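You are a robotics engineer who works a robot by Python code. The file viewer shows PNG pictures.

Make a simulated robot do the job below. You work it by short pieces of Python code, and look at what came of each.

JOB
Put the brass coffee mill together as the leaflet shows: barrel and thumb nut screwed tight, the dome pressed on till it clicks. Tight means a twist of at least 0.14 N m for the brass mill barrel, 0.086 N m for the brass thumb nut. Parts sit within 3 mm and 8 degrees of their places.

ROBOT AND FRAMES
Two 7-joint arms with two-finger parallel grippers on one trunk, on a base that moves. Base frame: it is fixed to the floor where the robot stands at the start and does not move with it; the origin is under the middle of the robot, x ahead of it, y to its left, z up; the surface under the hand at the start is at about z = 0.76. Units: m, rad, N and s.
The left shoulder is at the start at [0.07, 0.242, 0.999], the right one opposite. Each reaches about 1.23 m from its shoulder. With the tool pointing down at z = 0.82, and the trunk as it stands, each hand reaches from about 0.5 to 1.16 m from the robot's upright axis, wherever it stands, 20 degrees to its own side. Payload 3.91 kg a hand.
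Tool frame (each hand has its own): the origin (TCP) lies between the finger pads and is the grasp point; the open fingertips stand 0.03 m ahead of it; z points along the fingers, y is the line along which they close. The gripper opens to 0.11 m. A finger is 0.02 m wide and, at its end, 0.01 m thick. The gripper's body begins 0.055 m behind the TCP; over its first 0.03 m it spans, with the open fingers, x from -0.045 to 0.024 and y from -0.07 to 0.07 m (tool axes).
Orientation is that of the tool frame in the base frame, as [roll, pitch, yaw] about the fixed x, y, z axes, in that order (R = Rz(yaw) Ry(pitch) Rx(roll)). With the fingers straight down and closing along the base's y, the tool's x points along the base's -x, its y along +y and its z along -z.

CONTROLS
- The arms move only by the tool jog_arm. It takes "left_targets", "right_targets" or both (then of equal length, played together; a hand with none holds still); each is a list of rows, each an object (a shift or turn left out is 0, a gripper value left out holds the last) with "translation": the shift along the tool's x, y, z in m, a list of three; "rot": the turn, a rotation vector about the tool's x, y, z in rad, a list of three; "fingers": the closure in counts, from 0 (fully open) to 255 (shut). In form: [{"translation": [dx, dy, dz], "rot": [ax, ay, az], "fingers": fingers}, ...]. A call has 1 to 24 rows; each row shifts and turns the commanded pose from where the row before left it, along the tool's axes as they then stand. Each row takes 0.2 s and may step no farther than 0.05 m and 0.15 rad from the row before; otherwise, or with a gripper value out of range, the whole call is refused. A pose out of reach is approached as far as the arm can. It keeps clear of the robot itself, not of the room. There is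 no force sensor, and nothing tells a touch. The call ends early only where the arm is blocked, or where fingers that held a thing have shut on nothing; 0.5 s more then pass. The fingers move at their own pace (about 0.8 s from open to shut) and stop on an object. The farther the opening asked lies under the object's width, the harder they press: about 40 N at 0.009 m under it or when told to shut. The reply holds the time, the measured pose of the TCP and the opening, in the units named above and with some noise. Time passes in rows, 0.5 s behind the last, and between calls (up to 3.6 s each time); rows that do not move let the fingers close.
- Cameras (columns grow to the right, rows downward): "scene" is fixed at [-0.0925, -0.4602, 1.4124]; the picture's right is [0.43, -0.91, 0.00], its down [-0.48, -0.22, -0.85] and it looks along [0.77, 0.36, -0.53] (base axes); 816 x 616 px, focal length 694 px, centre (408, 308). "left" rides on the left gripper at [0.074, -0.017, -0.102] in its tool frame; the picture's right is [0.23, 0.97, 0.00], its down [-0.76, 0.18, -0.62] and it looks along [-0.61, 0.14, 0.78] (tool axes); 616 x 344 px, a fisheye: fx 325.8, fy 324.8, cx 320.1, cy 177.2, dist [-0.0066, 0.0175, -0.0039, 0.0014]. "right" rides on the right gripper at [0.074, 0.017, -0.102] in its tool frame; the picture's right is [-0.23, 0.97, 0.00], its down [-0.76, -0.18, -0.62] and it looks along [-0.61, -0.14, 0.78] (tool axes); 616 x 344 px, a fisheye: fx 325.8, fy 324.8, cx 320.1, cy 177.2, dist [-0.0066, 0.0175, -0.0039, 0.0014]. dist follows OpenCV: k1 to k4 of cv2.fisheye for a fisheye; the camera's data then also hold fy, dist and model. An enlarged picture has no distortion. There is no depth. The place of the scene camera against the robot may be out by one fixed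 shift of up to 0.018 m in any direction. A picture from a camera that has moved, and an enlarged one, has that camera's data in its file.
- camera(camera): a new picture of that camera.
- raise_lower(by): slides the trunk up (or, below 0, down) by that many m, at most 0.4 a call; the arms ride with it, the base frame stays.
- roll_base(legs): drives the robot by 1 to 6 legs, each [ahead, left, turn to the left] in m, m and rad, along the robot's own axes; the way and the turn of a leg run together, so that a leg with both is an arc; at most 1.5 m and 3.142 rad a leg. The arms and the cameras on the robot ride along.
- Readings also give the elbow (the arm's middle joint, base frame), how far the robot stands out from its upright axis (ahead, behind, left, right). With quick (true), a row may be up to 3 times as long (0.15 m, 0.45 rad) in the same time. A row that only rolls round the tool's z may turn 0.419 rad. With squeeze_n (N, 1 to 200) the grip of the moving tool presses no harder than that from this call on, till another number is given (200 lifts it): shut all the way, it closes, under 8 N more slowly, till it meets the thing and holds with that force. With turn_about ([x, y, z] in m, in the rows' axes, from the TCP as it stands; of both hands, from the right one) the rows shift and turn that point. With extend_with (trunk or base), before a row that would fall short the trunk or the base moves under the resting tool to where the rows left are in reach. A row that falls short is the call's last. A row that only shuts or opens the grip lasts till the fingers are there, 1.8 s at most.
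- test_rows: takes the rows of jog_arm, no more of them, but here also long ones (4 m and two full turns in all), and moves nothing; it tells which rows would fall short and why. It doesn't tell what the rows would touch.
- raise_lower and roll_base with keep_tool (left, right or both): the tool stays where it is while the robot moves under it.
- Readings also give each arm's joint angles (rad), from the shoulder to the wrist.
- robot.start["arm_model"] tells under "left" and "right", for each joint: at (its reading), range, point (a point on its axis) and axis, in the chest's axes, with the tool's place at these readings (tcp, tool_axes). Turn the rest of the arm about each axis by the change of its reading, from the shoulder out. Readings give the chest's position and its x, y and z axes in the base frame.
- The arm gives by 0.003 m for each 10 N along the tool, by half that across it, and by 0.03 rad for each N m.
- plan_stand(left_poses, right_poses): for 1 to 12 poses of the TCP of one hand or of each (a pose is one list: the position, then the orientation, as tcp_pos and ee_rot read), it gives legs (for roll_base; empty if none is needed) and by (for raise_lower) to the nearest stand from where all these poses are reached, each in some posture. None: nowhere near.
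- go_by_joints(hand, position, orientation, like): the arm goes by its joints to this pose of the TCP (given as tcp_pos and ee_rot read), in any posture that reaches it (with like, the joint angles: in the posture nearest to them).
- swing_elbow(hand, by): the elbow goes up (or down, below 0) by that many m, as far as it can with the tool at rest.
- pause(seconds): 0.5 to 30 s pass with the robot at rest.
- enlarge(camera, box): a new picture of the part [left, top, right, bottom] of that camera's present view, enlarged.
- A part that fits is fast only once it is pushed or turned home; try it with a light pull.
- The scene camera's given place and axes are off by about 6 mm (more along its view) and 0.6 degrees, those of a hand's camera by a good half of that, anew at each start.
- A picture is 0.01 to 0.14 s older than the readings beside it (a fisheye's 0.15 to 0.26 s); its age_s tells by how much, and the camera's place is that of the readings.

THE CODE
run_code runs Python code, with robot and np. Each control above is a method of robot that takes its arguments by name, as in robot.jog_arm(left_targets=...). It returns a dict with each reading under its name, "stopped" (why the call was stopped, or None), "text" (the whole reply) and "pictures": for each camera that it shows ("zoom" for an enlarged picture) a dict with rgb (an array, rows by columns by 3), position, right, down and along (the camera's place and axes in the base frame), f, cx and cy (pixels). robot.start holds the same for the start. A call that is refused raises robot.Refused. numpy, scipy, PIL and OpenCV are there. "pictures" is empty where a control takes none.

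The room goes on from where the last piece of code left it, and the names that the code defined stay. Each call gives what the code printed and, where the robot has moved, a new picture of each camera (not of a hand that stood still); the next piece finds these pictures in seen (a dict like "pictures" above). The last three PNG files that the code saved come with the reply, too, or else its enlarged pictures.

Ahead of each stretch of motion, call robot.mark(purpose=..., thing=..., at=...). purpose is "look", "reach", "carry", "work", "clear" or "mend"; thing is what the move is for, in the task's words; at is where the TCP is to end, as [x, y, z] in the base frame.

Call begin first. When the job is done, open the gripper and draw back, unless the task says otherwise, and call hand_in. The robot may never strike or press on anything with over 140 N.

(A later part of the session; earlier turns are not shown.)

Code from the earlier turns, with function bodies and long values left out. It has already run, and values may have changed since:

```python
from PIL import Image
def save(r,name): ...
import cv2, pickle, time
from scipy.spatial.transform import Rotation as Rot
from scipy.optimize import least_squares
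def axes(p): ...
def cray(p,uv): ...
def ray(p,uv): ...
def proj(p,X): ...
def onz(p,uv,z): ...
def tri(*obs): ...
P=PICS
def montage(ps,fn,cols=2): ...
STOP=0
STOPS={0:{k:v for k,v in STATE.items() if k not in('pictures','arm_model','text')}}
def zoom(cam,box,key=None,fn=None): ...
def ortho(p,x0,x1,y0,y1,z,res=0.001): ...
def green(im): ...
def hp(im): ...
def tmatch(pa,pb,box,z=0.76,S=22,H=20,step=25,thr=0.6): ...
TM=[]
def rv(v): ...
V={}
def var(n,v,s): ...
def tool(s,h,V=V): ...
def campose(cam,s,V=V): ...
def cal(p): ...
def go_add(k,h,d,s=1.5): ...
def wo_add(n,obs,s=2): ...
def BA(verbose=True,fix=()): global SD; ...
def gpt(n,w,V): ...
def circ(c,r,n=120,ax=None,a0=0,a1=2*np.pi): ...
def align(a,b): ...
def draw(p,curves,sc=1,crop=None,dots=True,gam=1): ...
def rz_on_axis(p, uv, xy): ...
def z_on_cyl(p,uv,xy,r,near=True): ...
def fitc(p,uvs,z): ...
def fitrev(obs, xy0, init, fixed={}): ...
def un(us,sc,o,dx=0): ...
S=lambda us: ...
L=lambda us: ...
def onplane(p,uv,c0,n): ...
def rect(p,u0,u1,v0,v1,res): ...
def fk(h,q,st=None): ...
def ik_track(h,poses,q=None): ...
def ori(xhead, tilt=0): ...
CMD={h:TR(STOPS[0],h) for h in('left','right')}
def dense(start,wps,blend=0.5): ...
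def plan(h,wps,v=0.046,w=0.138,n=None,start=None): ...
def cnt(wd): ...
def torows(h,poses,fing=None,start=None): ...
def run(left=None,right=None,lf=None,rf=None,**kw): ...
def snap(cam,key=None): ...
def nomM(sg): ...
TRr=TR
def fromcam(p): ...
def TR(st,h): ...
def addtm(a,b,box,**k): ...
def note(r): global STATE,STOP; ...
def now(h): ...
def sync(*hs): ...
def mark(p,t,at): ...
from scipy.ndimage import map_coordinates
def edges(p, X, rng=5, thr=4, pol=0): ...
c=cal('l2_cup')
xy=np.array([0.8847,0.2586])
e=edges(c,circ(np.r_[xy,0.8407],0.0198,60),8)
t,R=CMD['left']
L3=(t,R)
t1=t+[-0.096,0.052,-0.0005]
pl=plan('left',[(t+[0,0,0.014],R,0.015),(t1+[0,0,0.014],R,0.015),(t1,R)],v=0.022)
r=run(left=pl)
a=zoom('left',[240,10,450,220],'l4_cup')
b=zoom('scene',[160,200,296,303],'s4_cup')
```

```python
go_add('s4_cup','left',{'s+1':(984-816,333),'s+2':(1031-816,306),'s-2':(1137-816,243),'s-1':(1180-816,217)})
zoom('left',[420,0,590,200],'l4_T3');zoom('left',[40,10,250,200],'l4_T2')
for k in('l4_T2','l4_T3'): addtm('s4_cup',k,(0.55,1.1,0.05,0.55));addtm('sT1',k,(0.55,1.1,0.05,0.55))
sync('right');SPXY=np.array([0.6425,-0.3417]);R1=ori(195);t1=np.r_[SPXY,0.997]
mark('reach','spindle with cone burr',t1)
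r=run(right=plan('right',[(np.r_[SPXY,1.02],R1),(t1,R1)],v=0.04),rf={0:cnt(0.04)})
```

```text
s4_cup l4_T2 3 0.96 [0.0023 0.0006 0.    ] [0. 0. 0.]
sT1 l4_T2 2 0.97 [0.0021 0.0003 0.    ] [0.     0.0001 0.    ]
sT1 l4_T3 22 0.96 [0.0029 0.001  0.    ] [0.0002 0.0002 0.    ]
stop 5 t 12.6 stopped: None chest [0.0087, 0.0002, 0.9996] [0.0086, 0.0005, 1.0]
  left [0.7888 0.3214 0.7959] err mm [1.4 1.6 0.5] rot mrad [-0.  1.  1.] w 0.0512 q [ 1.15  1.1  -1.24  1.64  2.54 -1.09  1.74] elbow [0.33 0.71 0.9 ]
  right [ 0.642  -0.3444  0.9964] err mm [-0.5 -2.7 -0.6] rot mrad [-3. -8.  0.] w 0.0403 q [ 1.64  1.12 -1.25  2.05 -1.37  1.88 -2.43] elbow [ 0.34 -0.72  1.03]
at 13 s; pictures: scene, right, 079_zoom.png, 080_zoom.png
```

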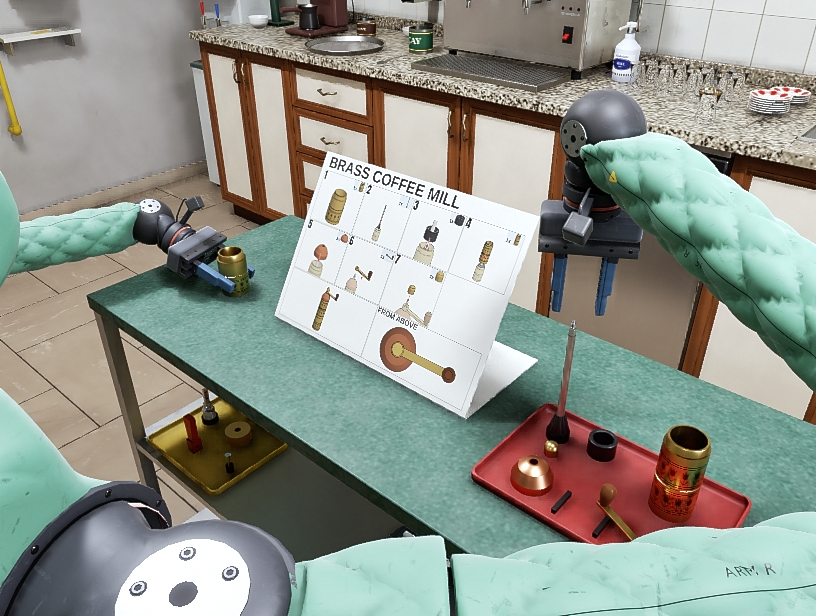

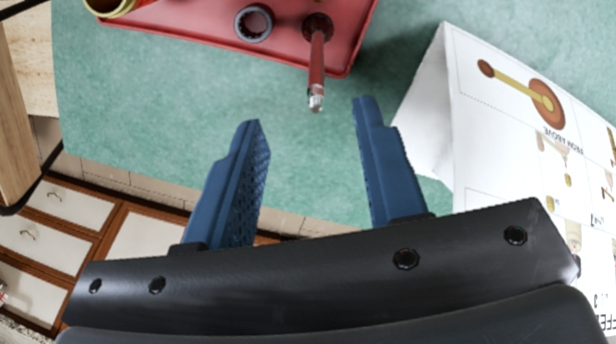

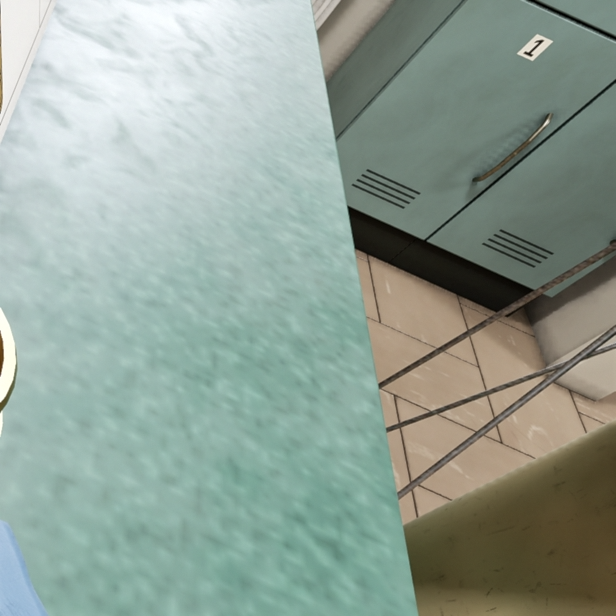

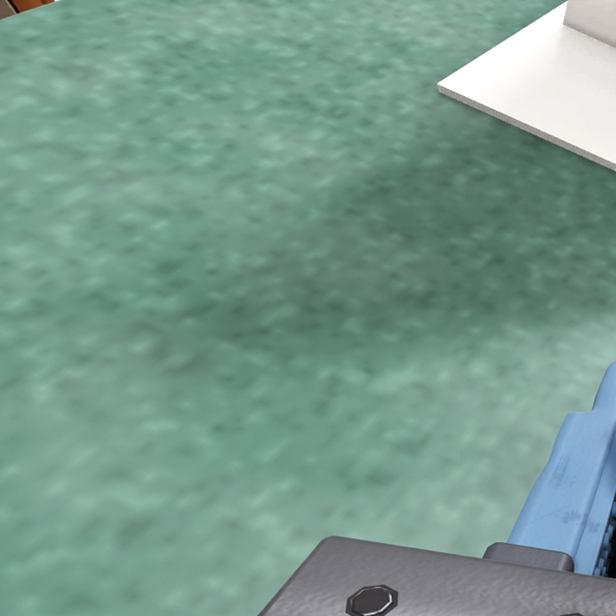

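```python
for k in['left@1','l1_T3','left@2','l2_cup','left@3','left@4','l4_cup','l4_T3','left@5','right@5']: print(k,P[k]['position'],P[k]['along'],P[k]['age_s'])
print(snap('right','tmp')['position'],snap('left','tmp')['position'])
for s in STOPS: print(s,*[((np.array(STOPS[s][h+'_tcp_pos'])-STOPS[s][h+'_cp'][0])*1e3).round(1) for h in('left','right')])
a=zoom('right',[235,20,385,170],'r5_sp');b=zoom('scene',[510,230,660,343],'s5_sp');montage([a,b],'a.png')
a=zoom('right',[170,0,400,10],'r5_tray');b=zoom('right',[60,20,260,200],'r5_T1');montage([a,b],'b.png');zoom('right',[240,0,470,220],'r5_T2')
```

```text
left@1 [0.8259 0.3841 0.9024] [-0.1399 -0.496  -0.8569] 0.239
l1_T3 [0.8259 0.3841 0.9024] [-0.1399 -0.496  -0.8569] 0.239
left@2 [0.9031 0.3341 0.9021] [-0.1479 -0.4997 -0.8534] 0.238
l2_cup [0.9031 0.3341 0.9021] [-0.1479 -0.4997 -0.8534] 0.238
left@3 [0.9013 0.3352 0.9022] [-0.1468 -0.5028 -0.8519] 0.243
left@4 [0.8067 0.3883 0.9024] [-0.1474 -0.5027 -0.8518] 0.232
l4_cup [0.8067 0.3883 0.9024] [-0.1474 -0.5027 -0.8518] 0.232
l4_T3 [0.8067 0.3883 0.9024] [-0.1474 -0.5027 -0.8518] 0.232
left@5 [0.8068 0.3888 0.9022] [-0.1474 -0.5032 -0.8515] 0.256
right@5 [ 0.5652 -0.3465  1.0978] [ 0.6288  0.0172 -0.7774] 0.219
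[ 0.5652 -0.3465  1.0978] [0.8068 0.3888 0.9022]
0 [-1.6 -0.1 -0.3] [1.3 0.5 1.4]
1 [-1.8 -1.1  0.5] [ 0.5 -0.5 -0.9]
2 [-0.7 -1.1 -0.3] [ 0.6 -0.6 -1. ]
3 [ 0.1  0.1 -0.9] [ 0.5 -0.5 -1. ]
4 [-1.7 -1.2 -0. ] [ 0.5 -0.6 -0.9]
5 [-1.6 -1.4 -0.1] [0.4 1.1 0.7]
at 13 s; pictures: a.png, b.png
```

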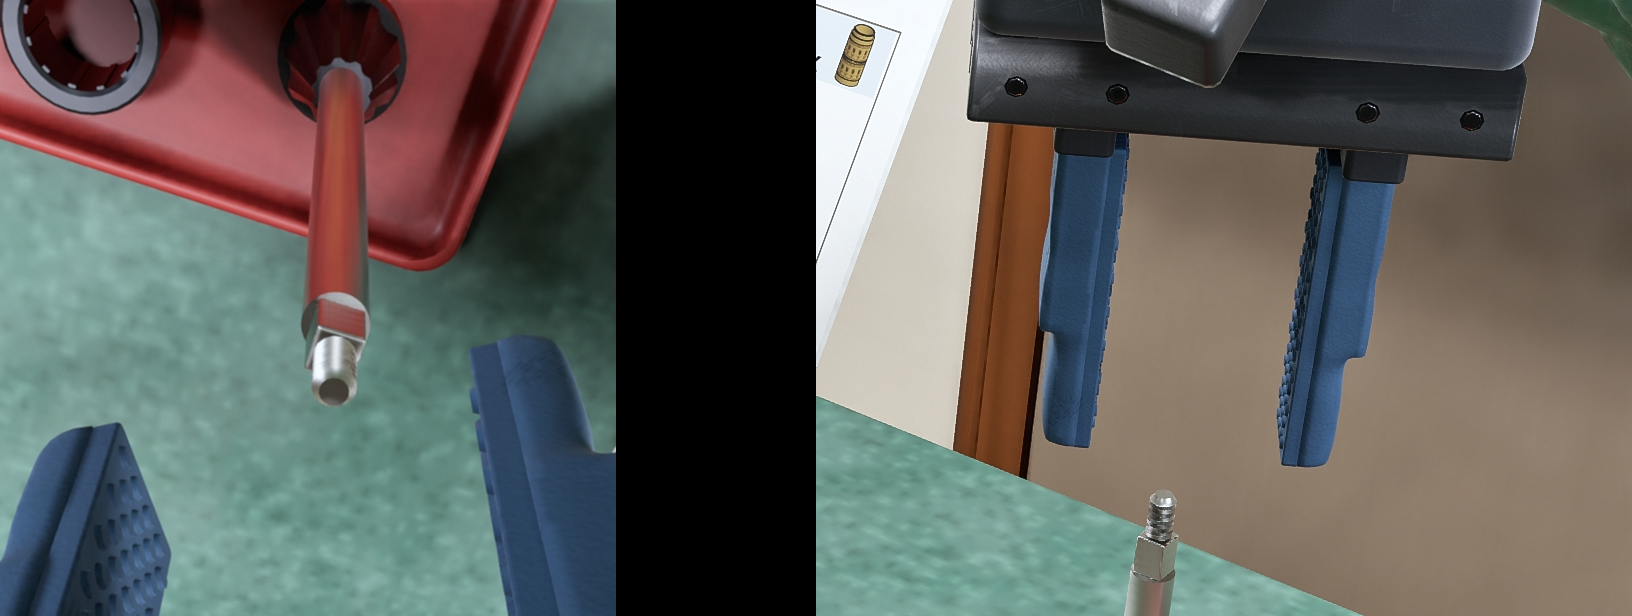

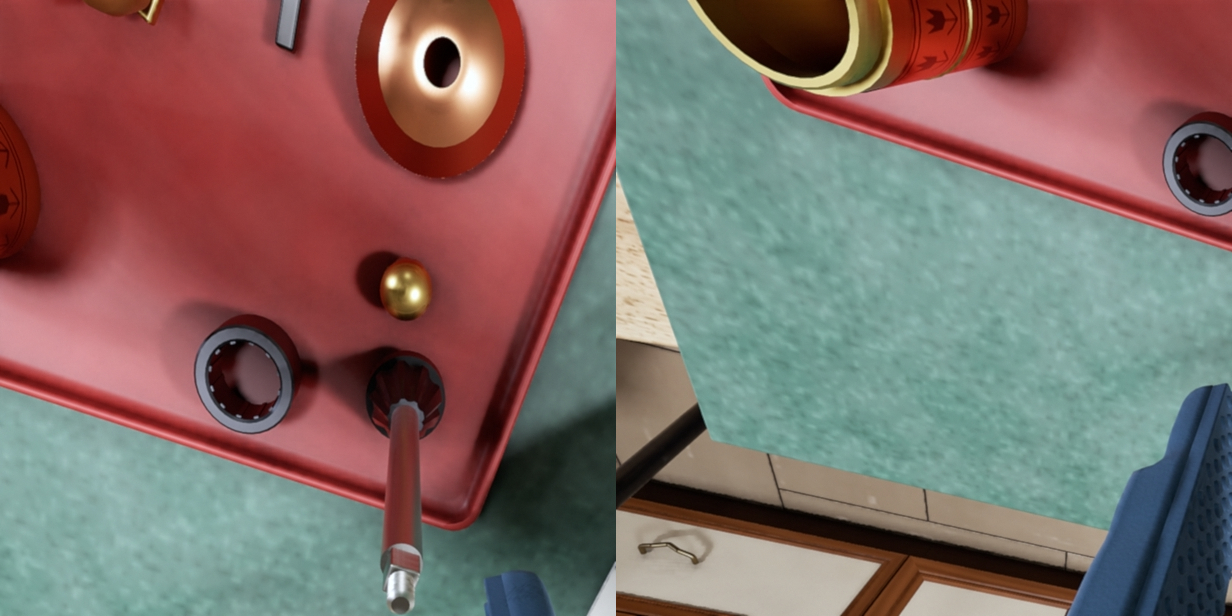

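```python
def TR(st,h):
    a=TRr(st,h);b=st.get(h+'_cp')
    if b is None: return a
    return (a[0]+b[0])/2,Rot.from_matrix([a[1],b[1]]).mean().as_matrix()
NS=[.0007]*3+[.0015]*3
def now(h): return tool(STOP,h)
go_add('s5_sp','right',{'s+1':(1016-816,87),'s+2':(1117-816,94),'s-2':(1367-816,112),'s-1':(1472-816,120),'c++':(1089-816,447),'c+-':(1282-816,464)})
go_add('r5_sp','right',{'c+-':(121,423),'c--':(171,553),'c++':(470,348)},2)
wo_add('sptop0',[('r5_sp',(334,391))],1.5)
wo_add('ringtop',[('r5_tray',(244,380)),('r0_ring',(146,360)),('s_parts1',(680,228))],2)
wo_add('dometop',[('r5_tray',(442,62)),('s_parts1',(264,368))],2)
for k in('r5_T1','r5_T2','r5_tray'): addtm('sT2',k,(0.4,1.05,-0.8,-0.15))
BA()
print(now('right'))
```

```text
sT2 r5_T1 34 0.98 [0.0006 0.0008 0.    ] [0.0001 0.0001 0.    ]
sT2 r5_T2 11 0.97 [0.0002 0.0005 0.    ] [0.0001 0.0001 0.    ]
sT2 r5_tray 4 0.94 [0.0004 0.0005 0.    ] [0.0001 0.0001 0.    ]
tm [0.42 0.56 0.73 0.23 0.22 0.24 1.29 0.29 1.33 0.28 0.85 0.15 0.13 0.18 0.25]
grip [0.2 0.3 0.2 0.1 0.5 1.2 0.1 0.3 0.2 0.1 0.4 0.2 0.7 0.4 0.4 0.7 0.1 0.4 0.1 0.4 0.6 0.4 0.5 0.5 0.3 0.5 1.1 1.1 0.1 2.3 2.2 1.5 1.3 1.7 0.3 1.  1.2 1.3 0.4
 0.3 0.2 0.6 0.1 0.4 0.1 0.4 0.6]
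world [0.4 0.5 0.2 0.4 1.4 2.4 0.3 0.6 0.4 0.6 0.4 0.3]
extra []
scene [-0.0089 -0.0073 -0.0045  0.0051 -0.0087  0.0029] [0.001  0.0009 0.0009 0.0003 0.0003 0.0008]
mleft [ 0.0018 -0.0012 -0.0015 -0.001  -0.0088  0.0049] [0.0002 0.0002 0.0006 0.0009 0.001  0.001 ]
mright [-0.0042  0.0031  0.0046 -0.0022 -0.0018 -0.0068] [0.0002 0.0002 0.0006 0.001  0.0011 0.0012]
zt [0.7596] [0.0005]
pad [0.0097 0.0008 0.0296] [0.0001 0.0001 0.0005]
('w', 'sptop0') [ 0.6426 -0.3415  0.9509] [0.0005 0.0005 0.0006]
('w', 'knob0') [ 0.5302 -0.4298  0.8088] [0.0006 0.0006 0.0007]
('w', 'lfc') [ 0.8058 -0.2658  0.7645] [0.0021 0.0009 0.0018]
('n', 0, 'left') [-0.0006  0.     -0.0003 -0.0001 -0.0008 -0.0007] [0.0005 0.0005 0.0004 0.001  0.001  0.001 ]
('n', 0, 'right') [-0.0001  0.0002  0.0007 -0.0001 -0.0001 -0.0008] [0.0005 0.0005 0.0004 0.0009 0.001  0.001 ]
s+1 [ 0.0232  0.0459 -0.0645] [0.0003 0.0002 0.0006]
s+2 [ 0.0232  0.0251 -0.0644] [0.0003 0.0002 0.0006]
s-2 [ 0.0234 -0.0252 -0.0645] [0.0003 0.0002 0.0006]
s-1 [ 0.0234 -0.0459 -0.0645] [0.0002 0.0002 0.0006]
('n', 1, 'left') [ 0.0007 -0.0006 -0.0004 -0.0005 -0.0009  0.0011] [0.0005 0.0005 0.0004 0.001  0.001  0.001 ]
('w', 'ringtop') [ 0.6344 -0.4026  0.7896] [0.0007 0.0006 0.0009]
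('w', 'dometop') [ 0.5456 -0.3342  0.7967] [0.0006 0.0006 0.0008]
('n', 4, 'left') [-0.0005  0.0005 -0.0003  0.0004  0.0016 -0.0009] [0.0005 0.0005 0.0004 0.001  0.0011 0.001 ]
('n', 5, 'right') [ 0.0006 -0.0002  0.0004  0.0002  0.      0.0002] [0.0005 0.0004 0.0004 0.001  0.001  0.001 ]
(array([ 0.6428, -0.344 ,  0.9971]), array([[-0.9658, -0.2591,  0.0071],
       [-0.2591,  0.9658, -0.0031],
       [-0.0061, -0.0048, -1.    ]]))
at 13 s; pictures: none, as the robot has not moved
```

```python
sync('right');SPXY=np.array([0.6426,-0.3415]);t1=np.r_[SPXY,0.927]
mark('reach','spindle with cone burr',t1)
pl=plan('right',[(t1,R1)],v=0.025);n=len(pl)
r=run(right=pl+[pl[-1]],rf={0:cnt(0.026),n:255})
a=zoom('right',[235,20,405,190],'r6_sp');b=zoom('scene',[480,270,720,451],'s6_sp');montage([a,b],'a.png')
```

```text
stop 6 t 14.4 stopped: None chest [0.0087, 0.0001, 0.9996] [0.0087, 0.0004, 1.0]
  left [0.7881 0.3206 0.7958] err mm [0.7 0.8 0.5] rot mrad [-0.  2.  1.] w 0.0512 q [ 1.15  1.1  -1.24  1.64  2.54 -1.09  1.74] elbow [0.33 0.71 0.9 ]
  right [ 0.6418 -0.3414  0.9269] err mm [-0.8  0.1 -0.1] rot mrad [-2.  4. -0.] w 0.0094 q [ 1.54  1.14 -1.28  2.09 -1.45  1.8  -2.44] elbow [ 0.33 -0.72  1.01]
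at 14 s; pictures: scene, right, a.png
```

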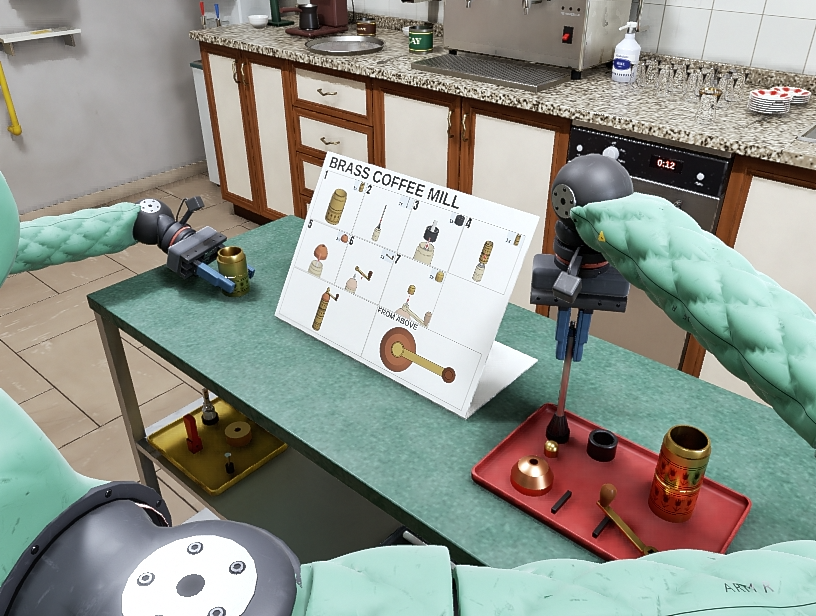

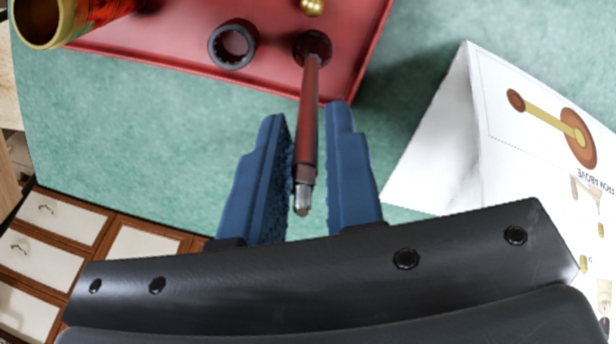

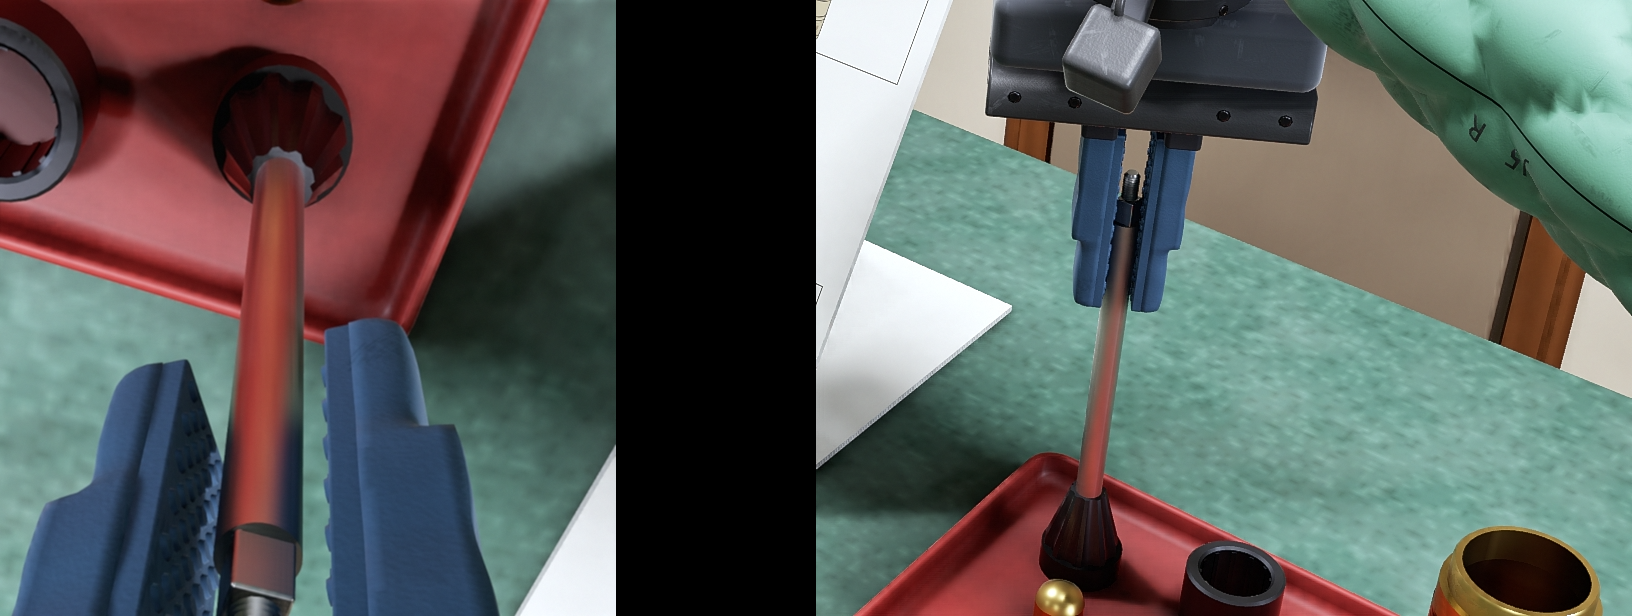

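```python
go_add('s6_sp','right',{'s+1':(1014-816,97),'s+2':(1074-816,102),'s-2':(1223-816,116),'s-1':(1285-816,121)},1)
t,R=CMD['right'];t1=t+[0,0,0.06]
mark('carry','spindle with cone burr',[0.788,0.312,0.962])
r=run(right=plan('right',[(t1,R)],v=0.02))
a=zoom('right',[235,20,405,190],'r7_sp');b=zoom('scene',[495,350,631,453],'s7_sp');montage([a,b],'a.png')
```

```text
stop 7 t 15.8 stopped: None chest [0.0089, 0.0002, 0.9996] [0.0088, 0.0005, 1.0]
  left [0.7881 0.3206 0.7958] err mm [0.7 0.8 0.5] rot mrad [-0.  2.  1.] w 0.0512 q [ 1.17  1.1  -1.26  1.64  2.55 -1.08  1.73] elbow [0.33 0.71 0.9 ]
  right [ 0.6407 -0.3403  0.9871] err mm [-1.9  1.2  0.1] rot mrad [ 1.  3. -0.] w 0.0094 q [ 1.63  1.12 -1.26  2.06 -1.37  1.87 -2.43] elbow [ 0.34 -0.71  1.03]
at 16 s; pictures: scene, right, a.png
```

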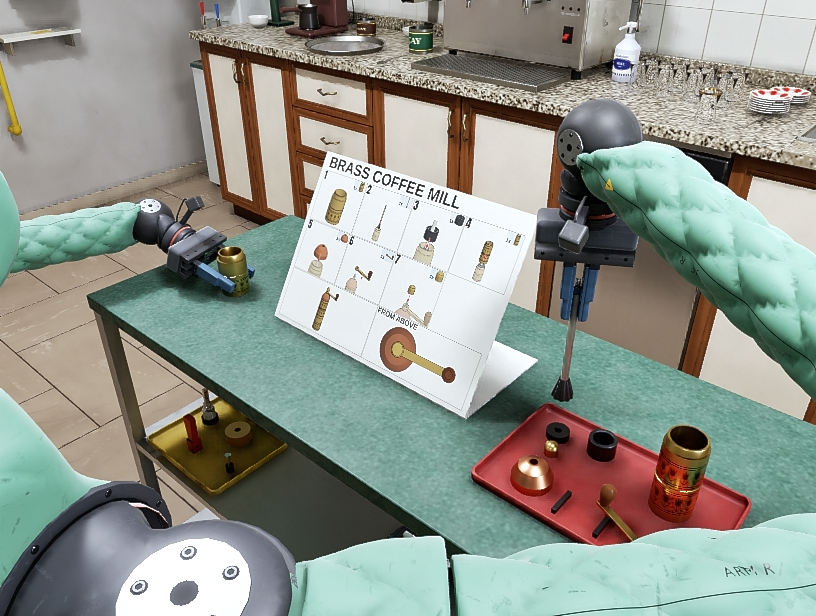

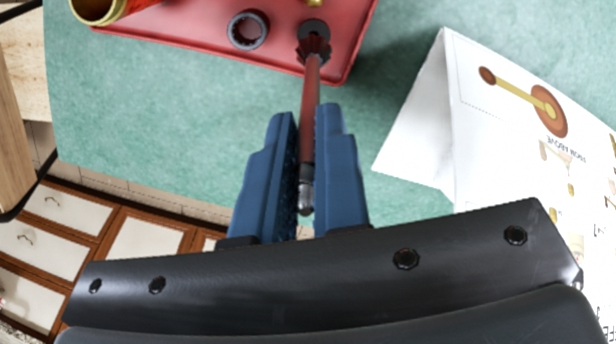

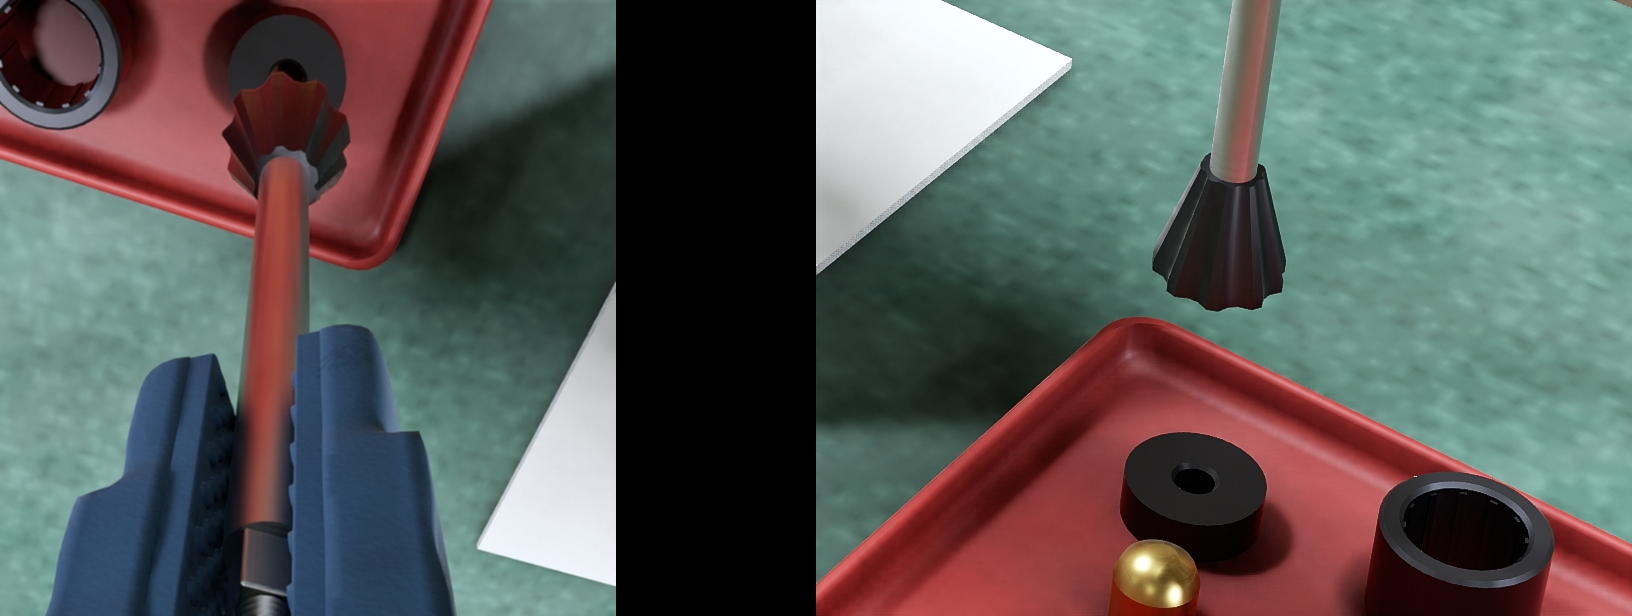

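```python
sync('right');CUPXY=np.array([0.788,0.3125]);R2=ori(210)
pl=plan('right',[([0.59,-0.24,1.025],ori(198)),([0.69,0.21,1.03],ori(208)),(np.r_[CUPXY,1.022],R2)]);print(len(pl))
tr=robot.test_rows(right_targets=torows('right',pl));print(tr['text'])
if 'every row' in tr['text']: r=run(right=pl)
```

```text
18
every row is in reach
stop 8 t 19.9 stopped: None chest [0.011, 0.005, 0.9988] [0.0107, 0.0056, 0.9999]
  left [0.7861 0.3211 0.796 ] err mm [-1.3  1.3  0.7] rot mrad [0. 2. 0.] w 0.0512 q [ 1.17  1.1  -1.26  1.65  2.54 -1.07  1.74] elbow [0.33 0.71 0.9 ]
  right [0.7908 0.3117 1.0216] err mm [ 2.8 -0.8 -0.4] rot mrad [ 5.  0. -1.] w 0.0094 q [ 1.81 -0.1  -1.47  1.12 -1.39  1.73 -2.42] elbow [ 0.59 -0.15  1.13]
at 20 s; pictures: scene, right
```

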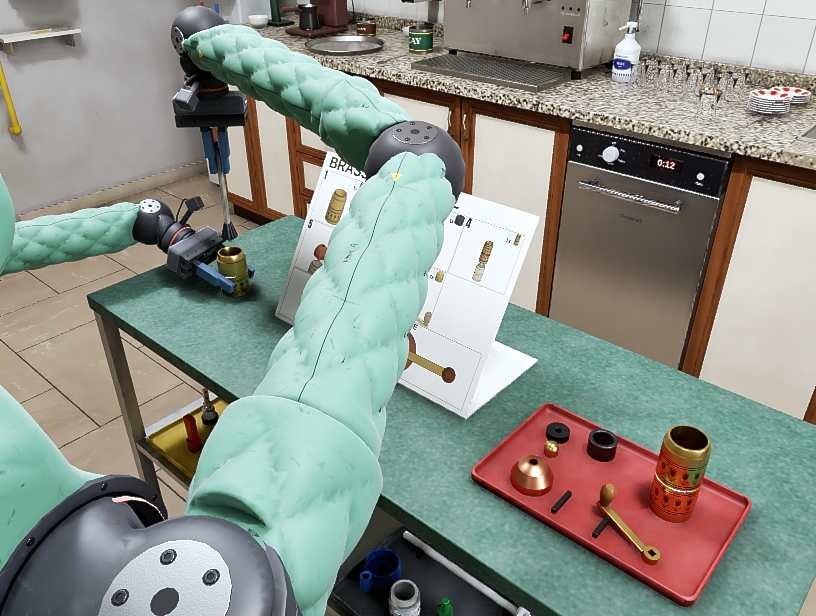

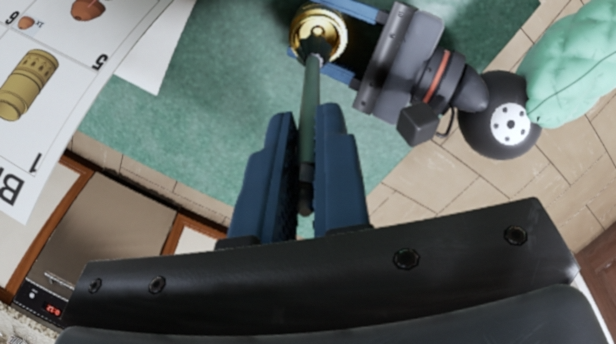

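```python
a=zoom('scene',[160,195,296,298],'s8_cup');b=zoom('scene',[150,95,286,198],'s8_top');montage([a,b],'a.png')
a=zoom('right',[265,0,425,130],'r8_cup');b=zoom('left',[230,0,490,10],'l8_up');c=zoom('left',[240,10,450,220],'l8_cup');montage([a,b,c],'b.png',3)
zoom('right',[100,0,300,200],'r8_T1');zoom('right',[240,90,400,250],'r8_top','c.png');zoom('right',[200,0,460,20],'r8_T2');zoom('left',[420,0,590,200],'l8_T3')
```

```text
at 20 s; pictures: a.png, b.png, c.png
```

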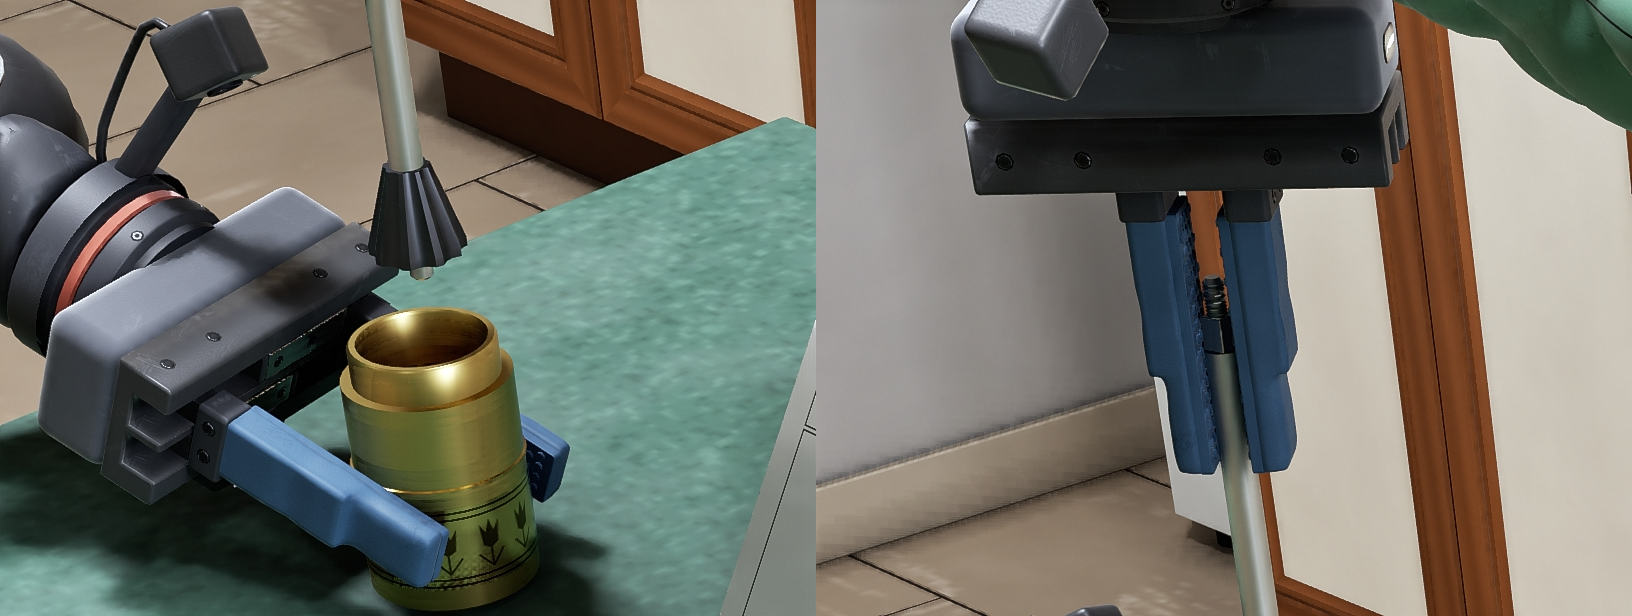

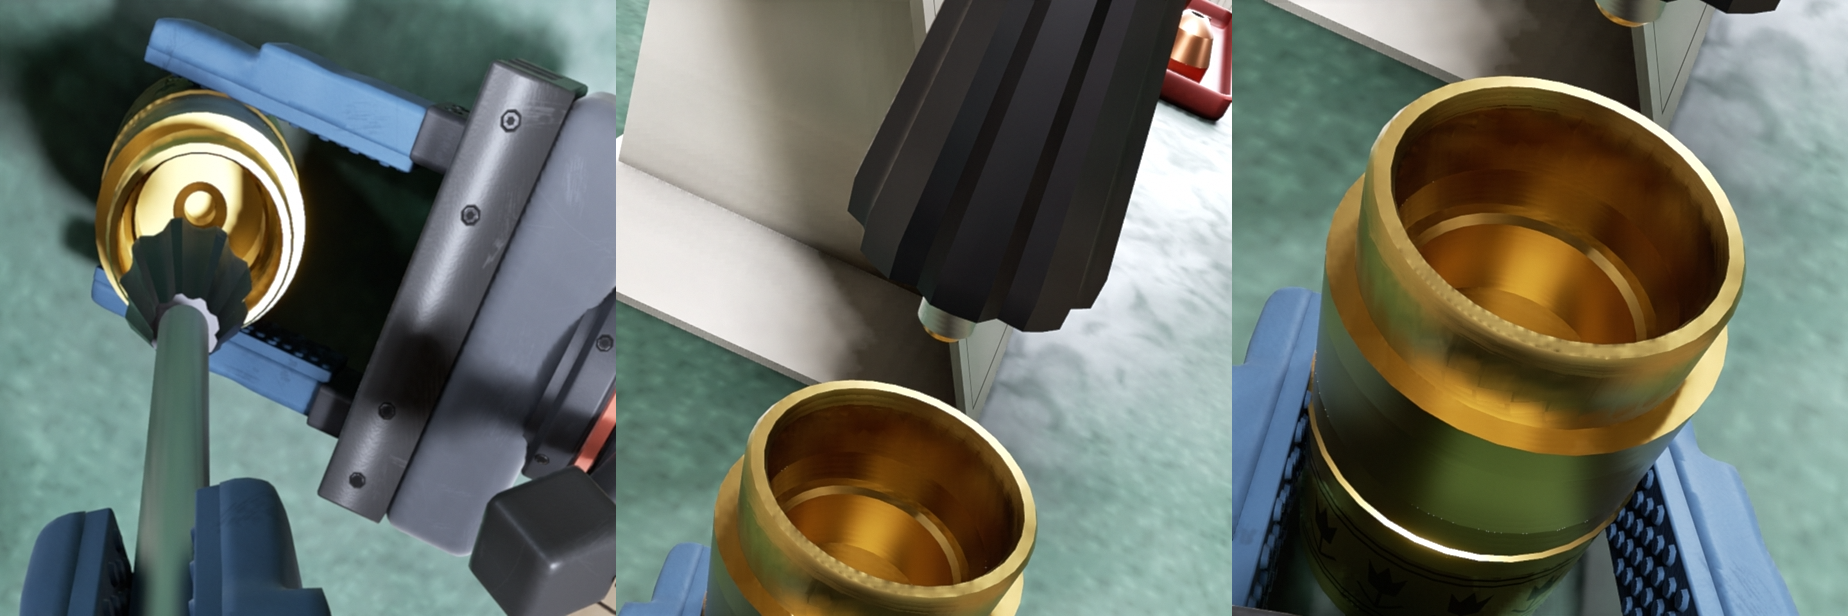

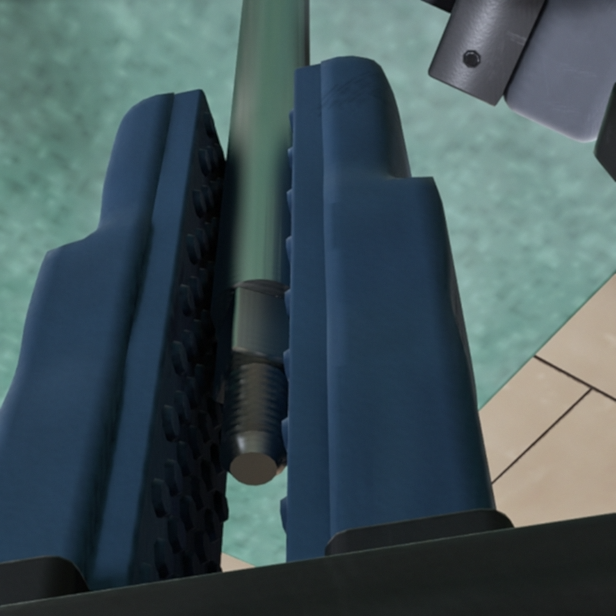

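```python
go_add('s8_cup','left',{'s+1':(167,364),'s+2':(214,337),'s-2':(320,273),'s-1':(363,247)})
go_add('s8_top','right',{'s+1':(1005-816,161),'s+2':(1082-816,160),'s-2':(1272-816,157),'s-1':(1350-816,156)})
go_add('r8_cup','left',{'s+1':(511,121),'s+2':(470,215),'s-2':(387,410),'s-1':(357,480)},1)
for k in('r8_T1','r8_T2','r8_cup','l8_T3'): addtm('sT1',k,(0.55,1.1,0.0,0.55))
BA(False)
def rimobs(keys,xy,z=0.8415,r=0.0198,rng=(14,6,3)):
    out=[]
    for k in keys:
        c=cal(k);q=np.array(xy)
        for g in rng:
            e=edges(c,circ(np.r_[q,z],r,60),g if c['cam']=='left' else max(2,g/4),pol=POL);q,rr=fitc(c,e,z)
        d=np.array([np.linalg.norm(onz(c,u,z)[:2]-q)-rr for u in e]);e=e[np.abs(d)<max(2*d.std(),1e-4)];q,rr=fitc(c,e,z)
        print(k,q,round(rr,4),len(e),d.std().round(5));out.append((c,e))
    return out
POL=-1
o=rimobs(['s8_cup','l8_cup'],(0.787,0.313))
montage([draw(c,[np.array([onz(c,u,0.84) for u in e])],2 if c['cam']=='scene' else 1,(280,250,580,550) if c['cam']=='scene' else None) for c,e in o],'a.png')
print('pin',tri((cal('s8_cup'),(421.5,273)),(cal('l8_up'),(946-616,322))))
print('conetop',tri((cal('s8_cup'),(405,163)),(cal('r8_cup'),(184,330))))
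print('top',tri((cal('s8_top'),(1212-816,280)),(cal('r8_top'),(253,468))))
print(now('right'),now('left')[0],V['zt'])
```

```text
sT1 r8_T2 9 0.8 [0.002  0.0027 0.    ] [0.0002 0.0002 0.    ]
sT1 l8_T3 23 0.95 [-0.001  -0.0001  0.    ] [0.0001 0.0001 0.    ]
tm [0.42 0.57 0.73 0.23 0.22 0.24 1.32 0.28 1.37 0.3  0.83 0.16 0.13 0.18 0.25 0.42 0.25]
grip [0.1 0.4 0.1 0.2 0.5 1.1 0.1 0.3 0.2 0.1 0.5 0.3 0.8 0.5 0.3 0.7 0.2 0.3 0.2 0.4 0.7 0.3 0.5 0.5 0.3 0.4 1.  1.  0.2 2.2 2.2 1.6 1.5 1.9 0.3 0.9 1.1 1.2 0.6
 0.3 0.1 0.6 0.1 0.4 0.  0.5 0.5 0.1 0.5 0.5 0.2 0.6 1.2 0.8 1.3 0.7 0.9 0.5 0.5 0.5 0.2 1.  0.5]
world [0.5 0.5 0.3 0.4 1.4 2.4 0.3 0.6 0.4 0.6 0.4 0.3]
extra []
s8_cup [0.7883 0.3135] 0.0198 59 0.00051
l8_cup [0.7872 0.3128] 0.0201 60 3e-05
pin (array([0.7889, 0.311 , 0.8638]), [0.00024513129720991916, 0.00024513129720994935])
conetop (array([0.7895, 0.3113, 0.8999]), [9.12866473252341e-05, 9.128664732549845e-05])
top (array([0.7899, 0.3107, 1.0465]), [0.00028102925242415994, 0.000281029252424273])
(array([0.7896, 0.3106, 1.0222]), array([[-0.8666, -0.499 , -0.001 ],
       [-0.499 ,  0.8666,  0.0034],
       [-0.0008,  0.0034, -1.    ]])) [0.7874 0.3214 0.7954] [0.7599]
at 20 s; pictures: a.png
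```

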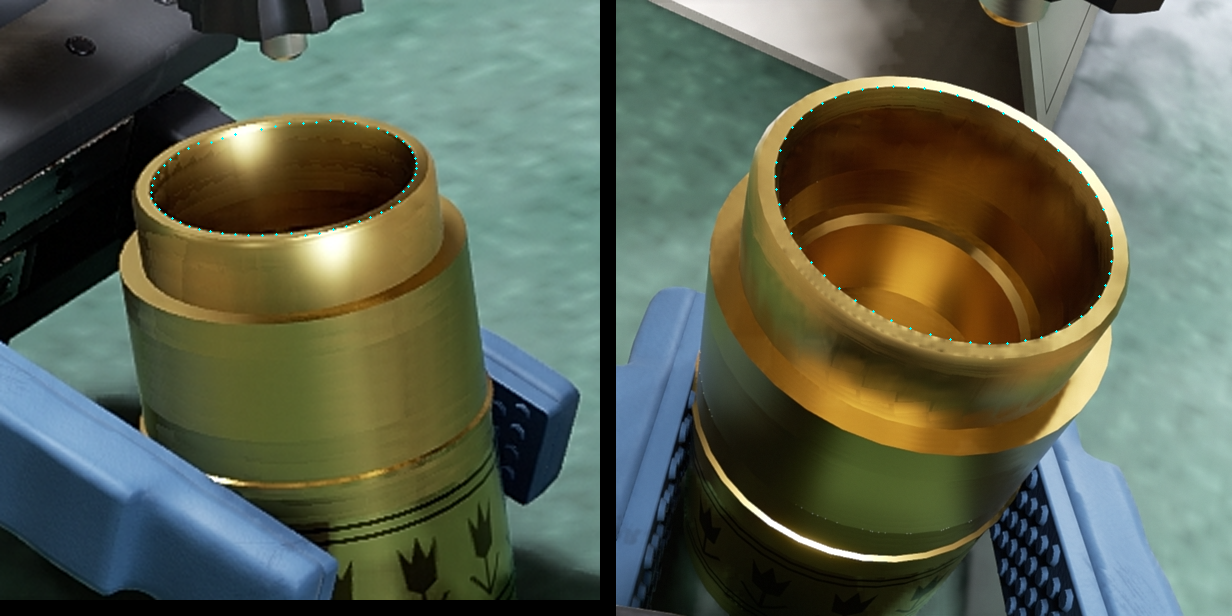

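```python
CUPXY=np.array([0.7873,0.3132]);c=cal('l8_cup')
print('floor',rz_on_axis(cal('r8_cup'),(200,211),CUPXY),[z_on_cyl(c,(1490-1232,287),CUPXY,r_,False) for r_ in(0.016,0.017)],'ledge',[z_on_cyl(c,(1500-1232,224),CUPXY,r_,False) for r_ in(0.016,0.017)],[z_on_cyl(c,(1500-1232,213),CUPXY,r_,False) for r_ in(0.0185,0.019)])
sync('right');t,R=CMD['right']
pin=np.array([0.7889,0.3110,0.8638]);top=np.array([0.7899,0.3107,1.0465])
A_=align(top-pin,[0,0,1]);Rn=A_@R
def sp_at(zpin): return (np.r_[CUPXY,zpin]+A_@(t-pin),Rn)
mark('carry','spindle with cone burr',sp_at(0.803)[0])
r=run(right=plan('right',[sp_at(0.85),sp_at(0.8115)],v=0.015))
```

```text
floor [0.0006 0.8116] [np.float64(0.8103758054911017), np.float64(0.8093351289996353)] ledge [np.float64(0.823129693073673), np.float64(0.8221951542917249)] [np.float64(0.8228395933937241), np.float64(0.8223873370939798)]
stop 9 t 21.5 stopped: None chest [0.011, 0.005, 0.9988] [0.0107, 0.0055, 0.9999]
  left [0.7862 0.3212 0.796 ] err mm [-1.2  1.4  0.7] rot mrad [0. 2. 1.] w 0.0512 q [ 1.17  1.1  -1.26  1.65  2.54 -1.08  1.74] elbow [0.33 0.71 0.91]
  right [0.7879 0.314  0.9697] err mm [ 0.7  0.9 -0.2] rot mrad [-6.  3.  1.] w 0.0094 q [ 1.76 -0.1  -1.5   1.16 -1.43  1.69 -2.39] elbow [ 0.59 -0.15  1.11]
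at 21 s; pictures: scene, right
```

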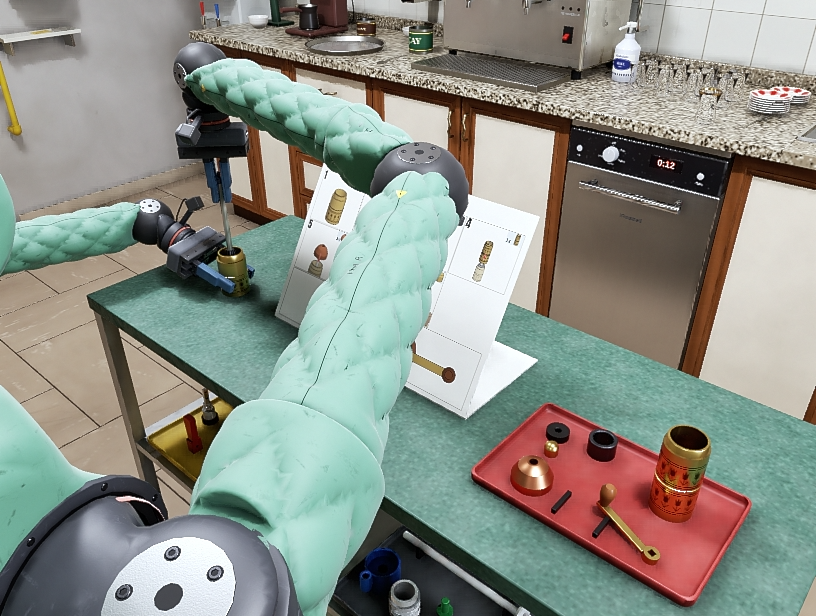

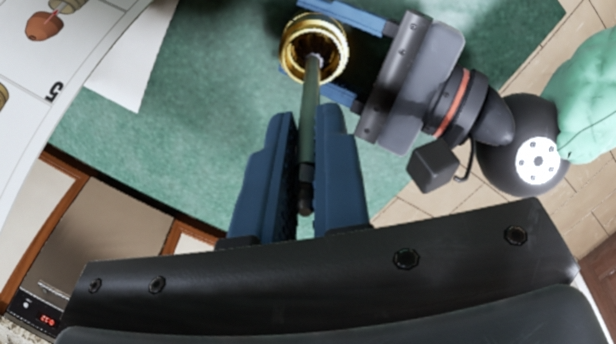

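```python
def shaft(keys,xy,z0,z1,r=0.005,ax=(0,0),free_tilt=True,rng=(10,4),show=None):
    # fit a near-vertical cylinder from its outlines; keys: (pic,zlo,zhi); result xy at z0 and slope
    x=np.r_[xy,ax];ims=[]
    for g in rng:
        rays=[];ims=[]
        for k,za,zb in keys:
            c=cal(k);zs=np.linspace(za,zb,25);Cc=np.c_[x[0]+x[2]*(zs-z0),x[1]+x[3]*(zs-z0),zs];v=Cc-c['position'];v[:,2]=0;D=np.linalg.norm(v,axis=1)[:,None];v/=D;n=np.c_[-v[:,1],v[:,0],0*zs];es=[]
            for sg in(1,-1):
                e=edges(c,Cc+r*(sg*n*np.sqrt(1-(r/D)**2)-v*r/D),g*(1 if c['cam']=='scene' else 2.0))
                for u in e: rays.append(ray(c,u)+(k,));es.append(ray(c,u)[0]+ray(c,u)[1])
            ims.append(draw(c,[np.array(es)]))
        O=np.array([a[0] for a in rays]);Dd=np.array([a[1] for a in rays])
        def f(y):
            a=np.array([y[2],y[3],1]);n=np.cross(Dd,a);n/=np.linalg.norm(n,axis=1)[:,None]
            return np.r_[(np.abs(((O-np.r_[y[:2],z0])*n).sum(1))-y[4])/1e-4,(y[2:4]-ax)/(0.05 if free_tilt else 1e-5),(y[:2]-xy)/0.01,(y[4]-r)/3e-4]
        s=least_squares(f,np.r_[x,r],loss='cauchy',x_scale=1e-3);x=s.x[:4]
    print('shaft xy',x[:2],'slope',x[2:],'r',s.x[4].round(5),'inl',(np.abs(s.fun)<2).mean().round(2),len(O))
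    if show: montage(ims,show,3)
    return x
def cupnow(k):
    c=cal(k);q=now('left')[0][:2]+[-0.0001,-0.0082]
    for g in(14,6,3): e=edges(c,circ(np.r_[q,0.842],0.02,60),g,pol=-1);X=np.array([onz(c,u,0.842)[:2] for u in e]);s=least_squares(lambda y:(np.linalg.norm(X-y[:2],axis=1)-y[2])/1e-4,np.r_[q,0.02],loss='cauchy',x_scale=1e-3);q=s.x[:2]
    print('cup',s.x,(np.abs(s.fun)<2).mean());return q
zoom('scene',[160,195,296,298],'s9_cup');zoom('left',[240,0,470,200],'l9_cup')
q=cupnow('l9_cup');shaft([('s9_cup',0.856,0.93),('l9_cup',0.85,0.866)],q,0.85,0,show='a.png');rimobs(['s9_cup'],q,0.842);
```

```text
cup [0.786  0.3126 0.0201] 1.0
shaft xy [0.7877 0.3133] slope [-0.0014  0.0051] r 0.00508 inl 0.94 100
s9_cup [0.7881 0.3141] 0.0198 52 0.00012
at 21 s; pictures: none, as the robot has not moved
```

```python
def screws(k,h,rng=9):
    c=cal(k);t,R=tool(c['stop'],h);g=c['rgb'].astype(np.float32).mean(2);out={}
    for n in('s+1','s+2','s-2','s-1'):
        X=t+R@V[n];u=proj(c,X)[0]
        if not(20<u[0]<g.shape[1]-20 and 20<u[1]<g.shape[0]-20) or (c['position']-X)@R[:,0]<0.2*np.linalg.norm(c['position']-X): continue
        a=proj(c,circ(X,0.0022,24,R[:,0]))-u;b=proj(c,circ(X,0.0032,24,R[:,0]))-u
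        d=np.arange(-rng,rng+.1,0.25);DU,DV=np.meshgrid(d,d);lg=np.log(g+8)
        def m(o): return map_coordinates(lg,[u[1]+DV[...,None]+o[:,1],u[0]+DU[...,None]+o[:,0]],order=1).mean(2)
        s=m(b)-m(a);i=np.unravel_index(s.argmax(),s.shape)
        if s[i]>0.25: out[n]=u+[DU[i],DV[i]]
    return out
def loc(h,tks=(),sk=None,ref=None,extra=None,add=False):
    obs=[];so=screws(sk,h) if sk else {}
    t,_=now(h);ref=ref or (['sT1'] if t[1]>0 else ['sT2','sT4']);box=(0.5,1.1,-0.1,0.6) if t[1]>0 else (0.35,1.05,-0.8,-0.1)
    for k in tks:
        for rf_ in ref:
            m=tmatch(cal(rf_),cal(k),box,z=V['zt'][0],S=6,H=14,step=14,thr=0.75)
            if m:
                obs.append((np.array([x[4] for x in m]),cray(P[k],[x[1] for x in m])))
                if add: TM.append((rf_,k,np.array([x[0] for x in m[::3]]),np.array([x[1] for x in m[::3]])))
    if add and so: go_add(sk,h,so,1)
    key=('n',STOP,h)
    def f(x):
        U=dict(V);U[key]=x;o,M=campose(h,STOP,U);r=[x/NS]
        for X,d in obs: D=d@M.T;r.append(((o+D*((X[:,2]-o[2])/D[:,2])[:,None]-X)[:,:2]/0.0005).ravel())
        t,R=tool(STOP,h,U)
        for n,u in so.items(): r.append((proj(cal(sk),t+R@V[n])[0]-u)/1.0)
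        if extra: r.append(extra(U))
        return np.concatenate(r)
    s=least_squares(f,np.zeros(6),x_scale=1e-3,loss='soft_l1',f_scale=2);var(key,[0]*6,NS);V[key]=s.x
    print('loc',h,now(h)[0],'d',(s.x*1e3).round(1),'n',sum(len(o[0]) for o in obs),len(so),'rms',np.sqrt((s.fun**2).mean()).round(2))
def locleft(sk):
    zoom('left',[420,0,590,200],'lT3_%d'%STOP);zoom('left',[40,10,250,200],'lT2_%d'%STOP);loc('left',['lT3_%d'%STOP,'lT2_%d'%STOP],sk)
locleft('s9_cup')
q=cupnow('l9_cup');shaft([('s9_cup',0.856,0.93),('l9_cup',0.85,0.866)],q,0.85,0,show='a.png');rimobs(['s9_cup'],q,0.842);
```

```text
loc left [0.7874 0.3215 0.7957] d [ 1.2  0.2 -0.3 -0.   0.6 -0.7] n 104 4 rms 0.3
cup [0.7873 0.3132 0.02  ] 1.0
shaft xy [0.7891 0.3144] slope [-0.0007  0.0075] r 0.00505 inl 0.9 100
s9_cup [0.7881 0.3141] 0.0198 53 0.00012
at 21 s; pictures: none, as the robot has not moved
```

```python
def moved(h,d=(0,0,0),rot=(0,0,0),about=None):
    t,R=CMD[h];Q=rv(rot);c=t if about is None else np.array(about,float);return (c+Q@(t-c)+d,Q@R)
sync('right')
a=moved('right',[-0.0015,-0.0009,-0.002],[0.005,0,0],[0.789,0.314,0.81]);b=(a[0]+[0,0,-0.0045],a[1]);c=(a[0]+[0,0,-0.009],a[1])
mark('work','spindle with cone burr',c[0])
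r=run(right=[a,b,c])
```

```text
stop 10 t 22.2 stopped: None chest [0.0109, 0.005, 0.9988] [0.0106, 0.0055, 0.9999]
  left [0.7868 0.3211 0.7953] err mm [-0.6  1.3  0. ] rot mrad [1. 1. 0.] w 0.0512 q [ 1.17  1.1  -1.26  1.65  2.54 -1.07  1.74] elbow [0.33 0.71 0.91]
  right [0.7861 0.3128 0.9616] err mm [-0.3  0.5  2.8] rot mrad [ 2. -1.  0.] w 0.0094 q [ 1.75 -0.09 -1.5   1.18 -1.43  1.67 -2.39] elbow [ 0.6  -0.16  1.1 ]
at 22 s; pictures: scene, right
```

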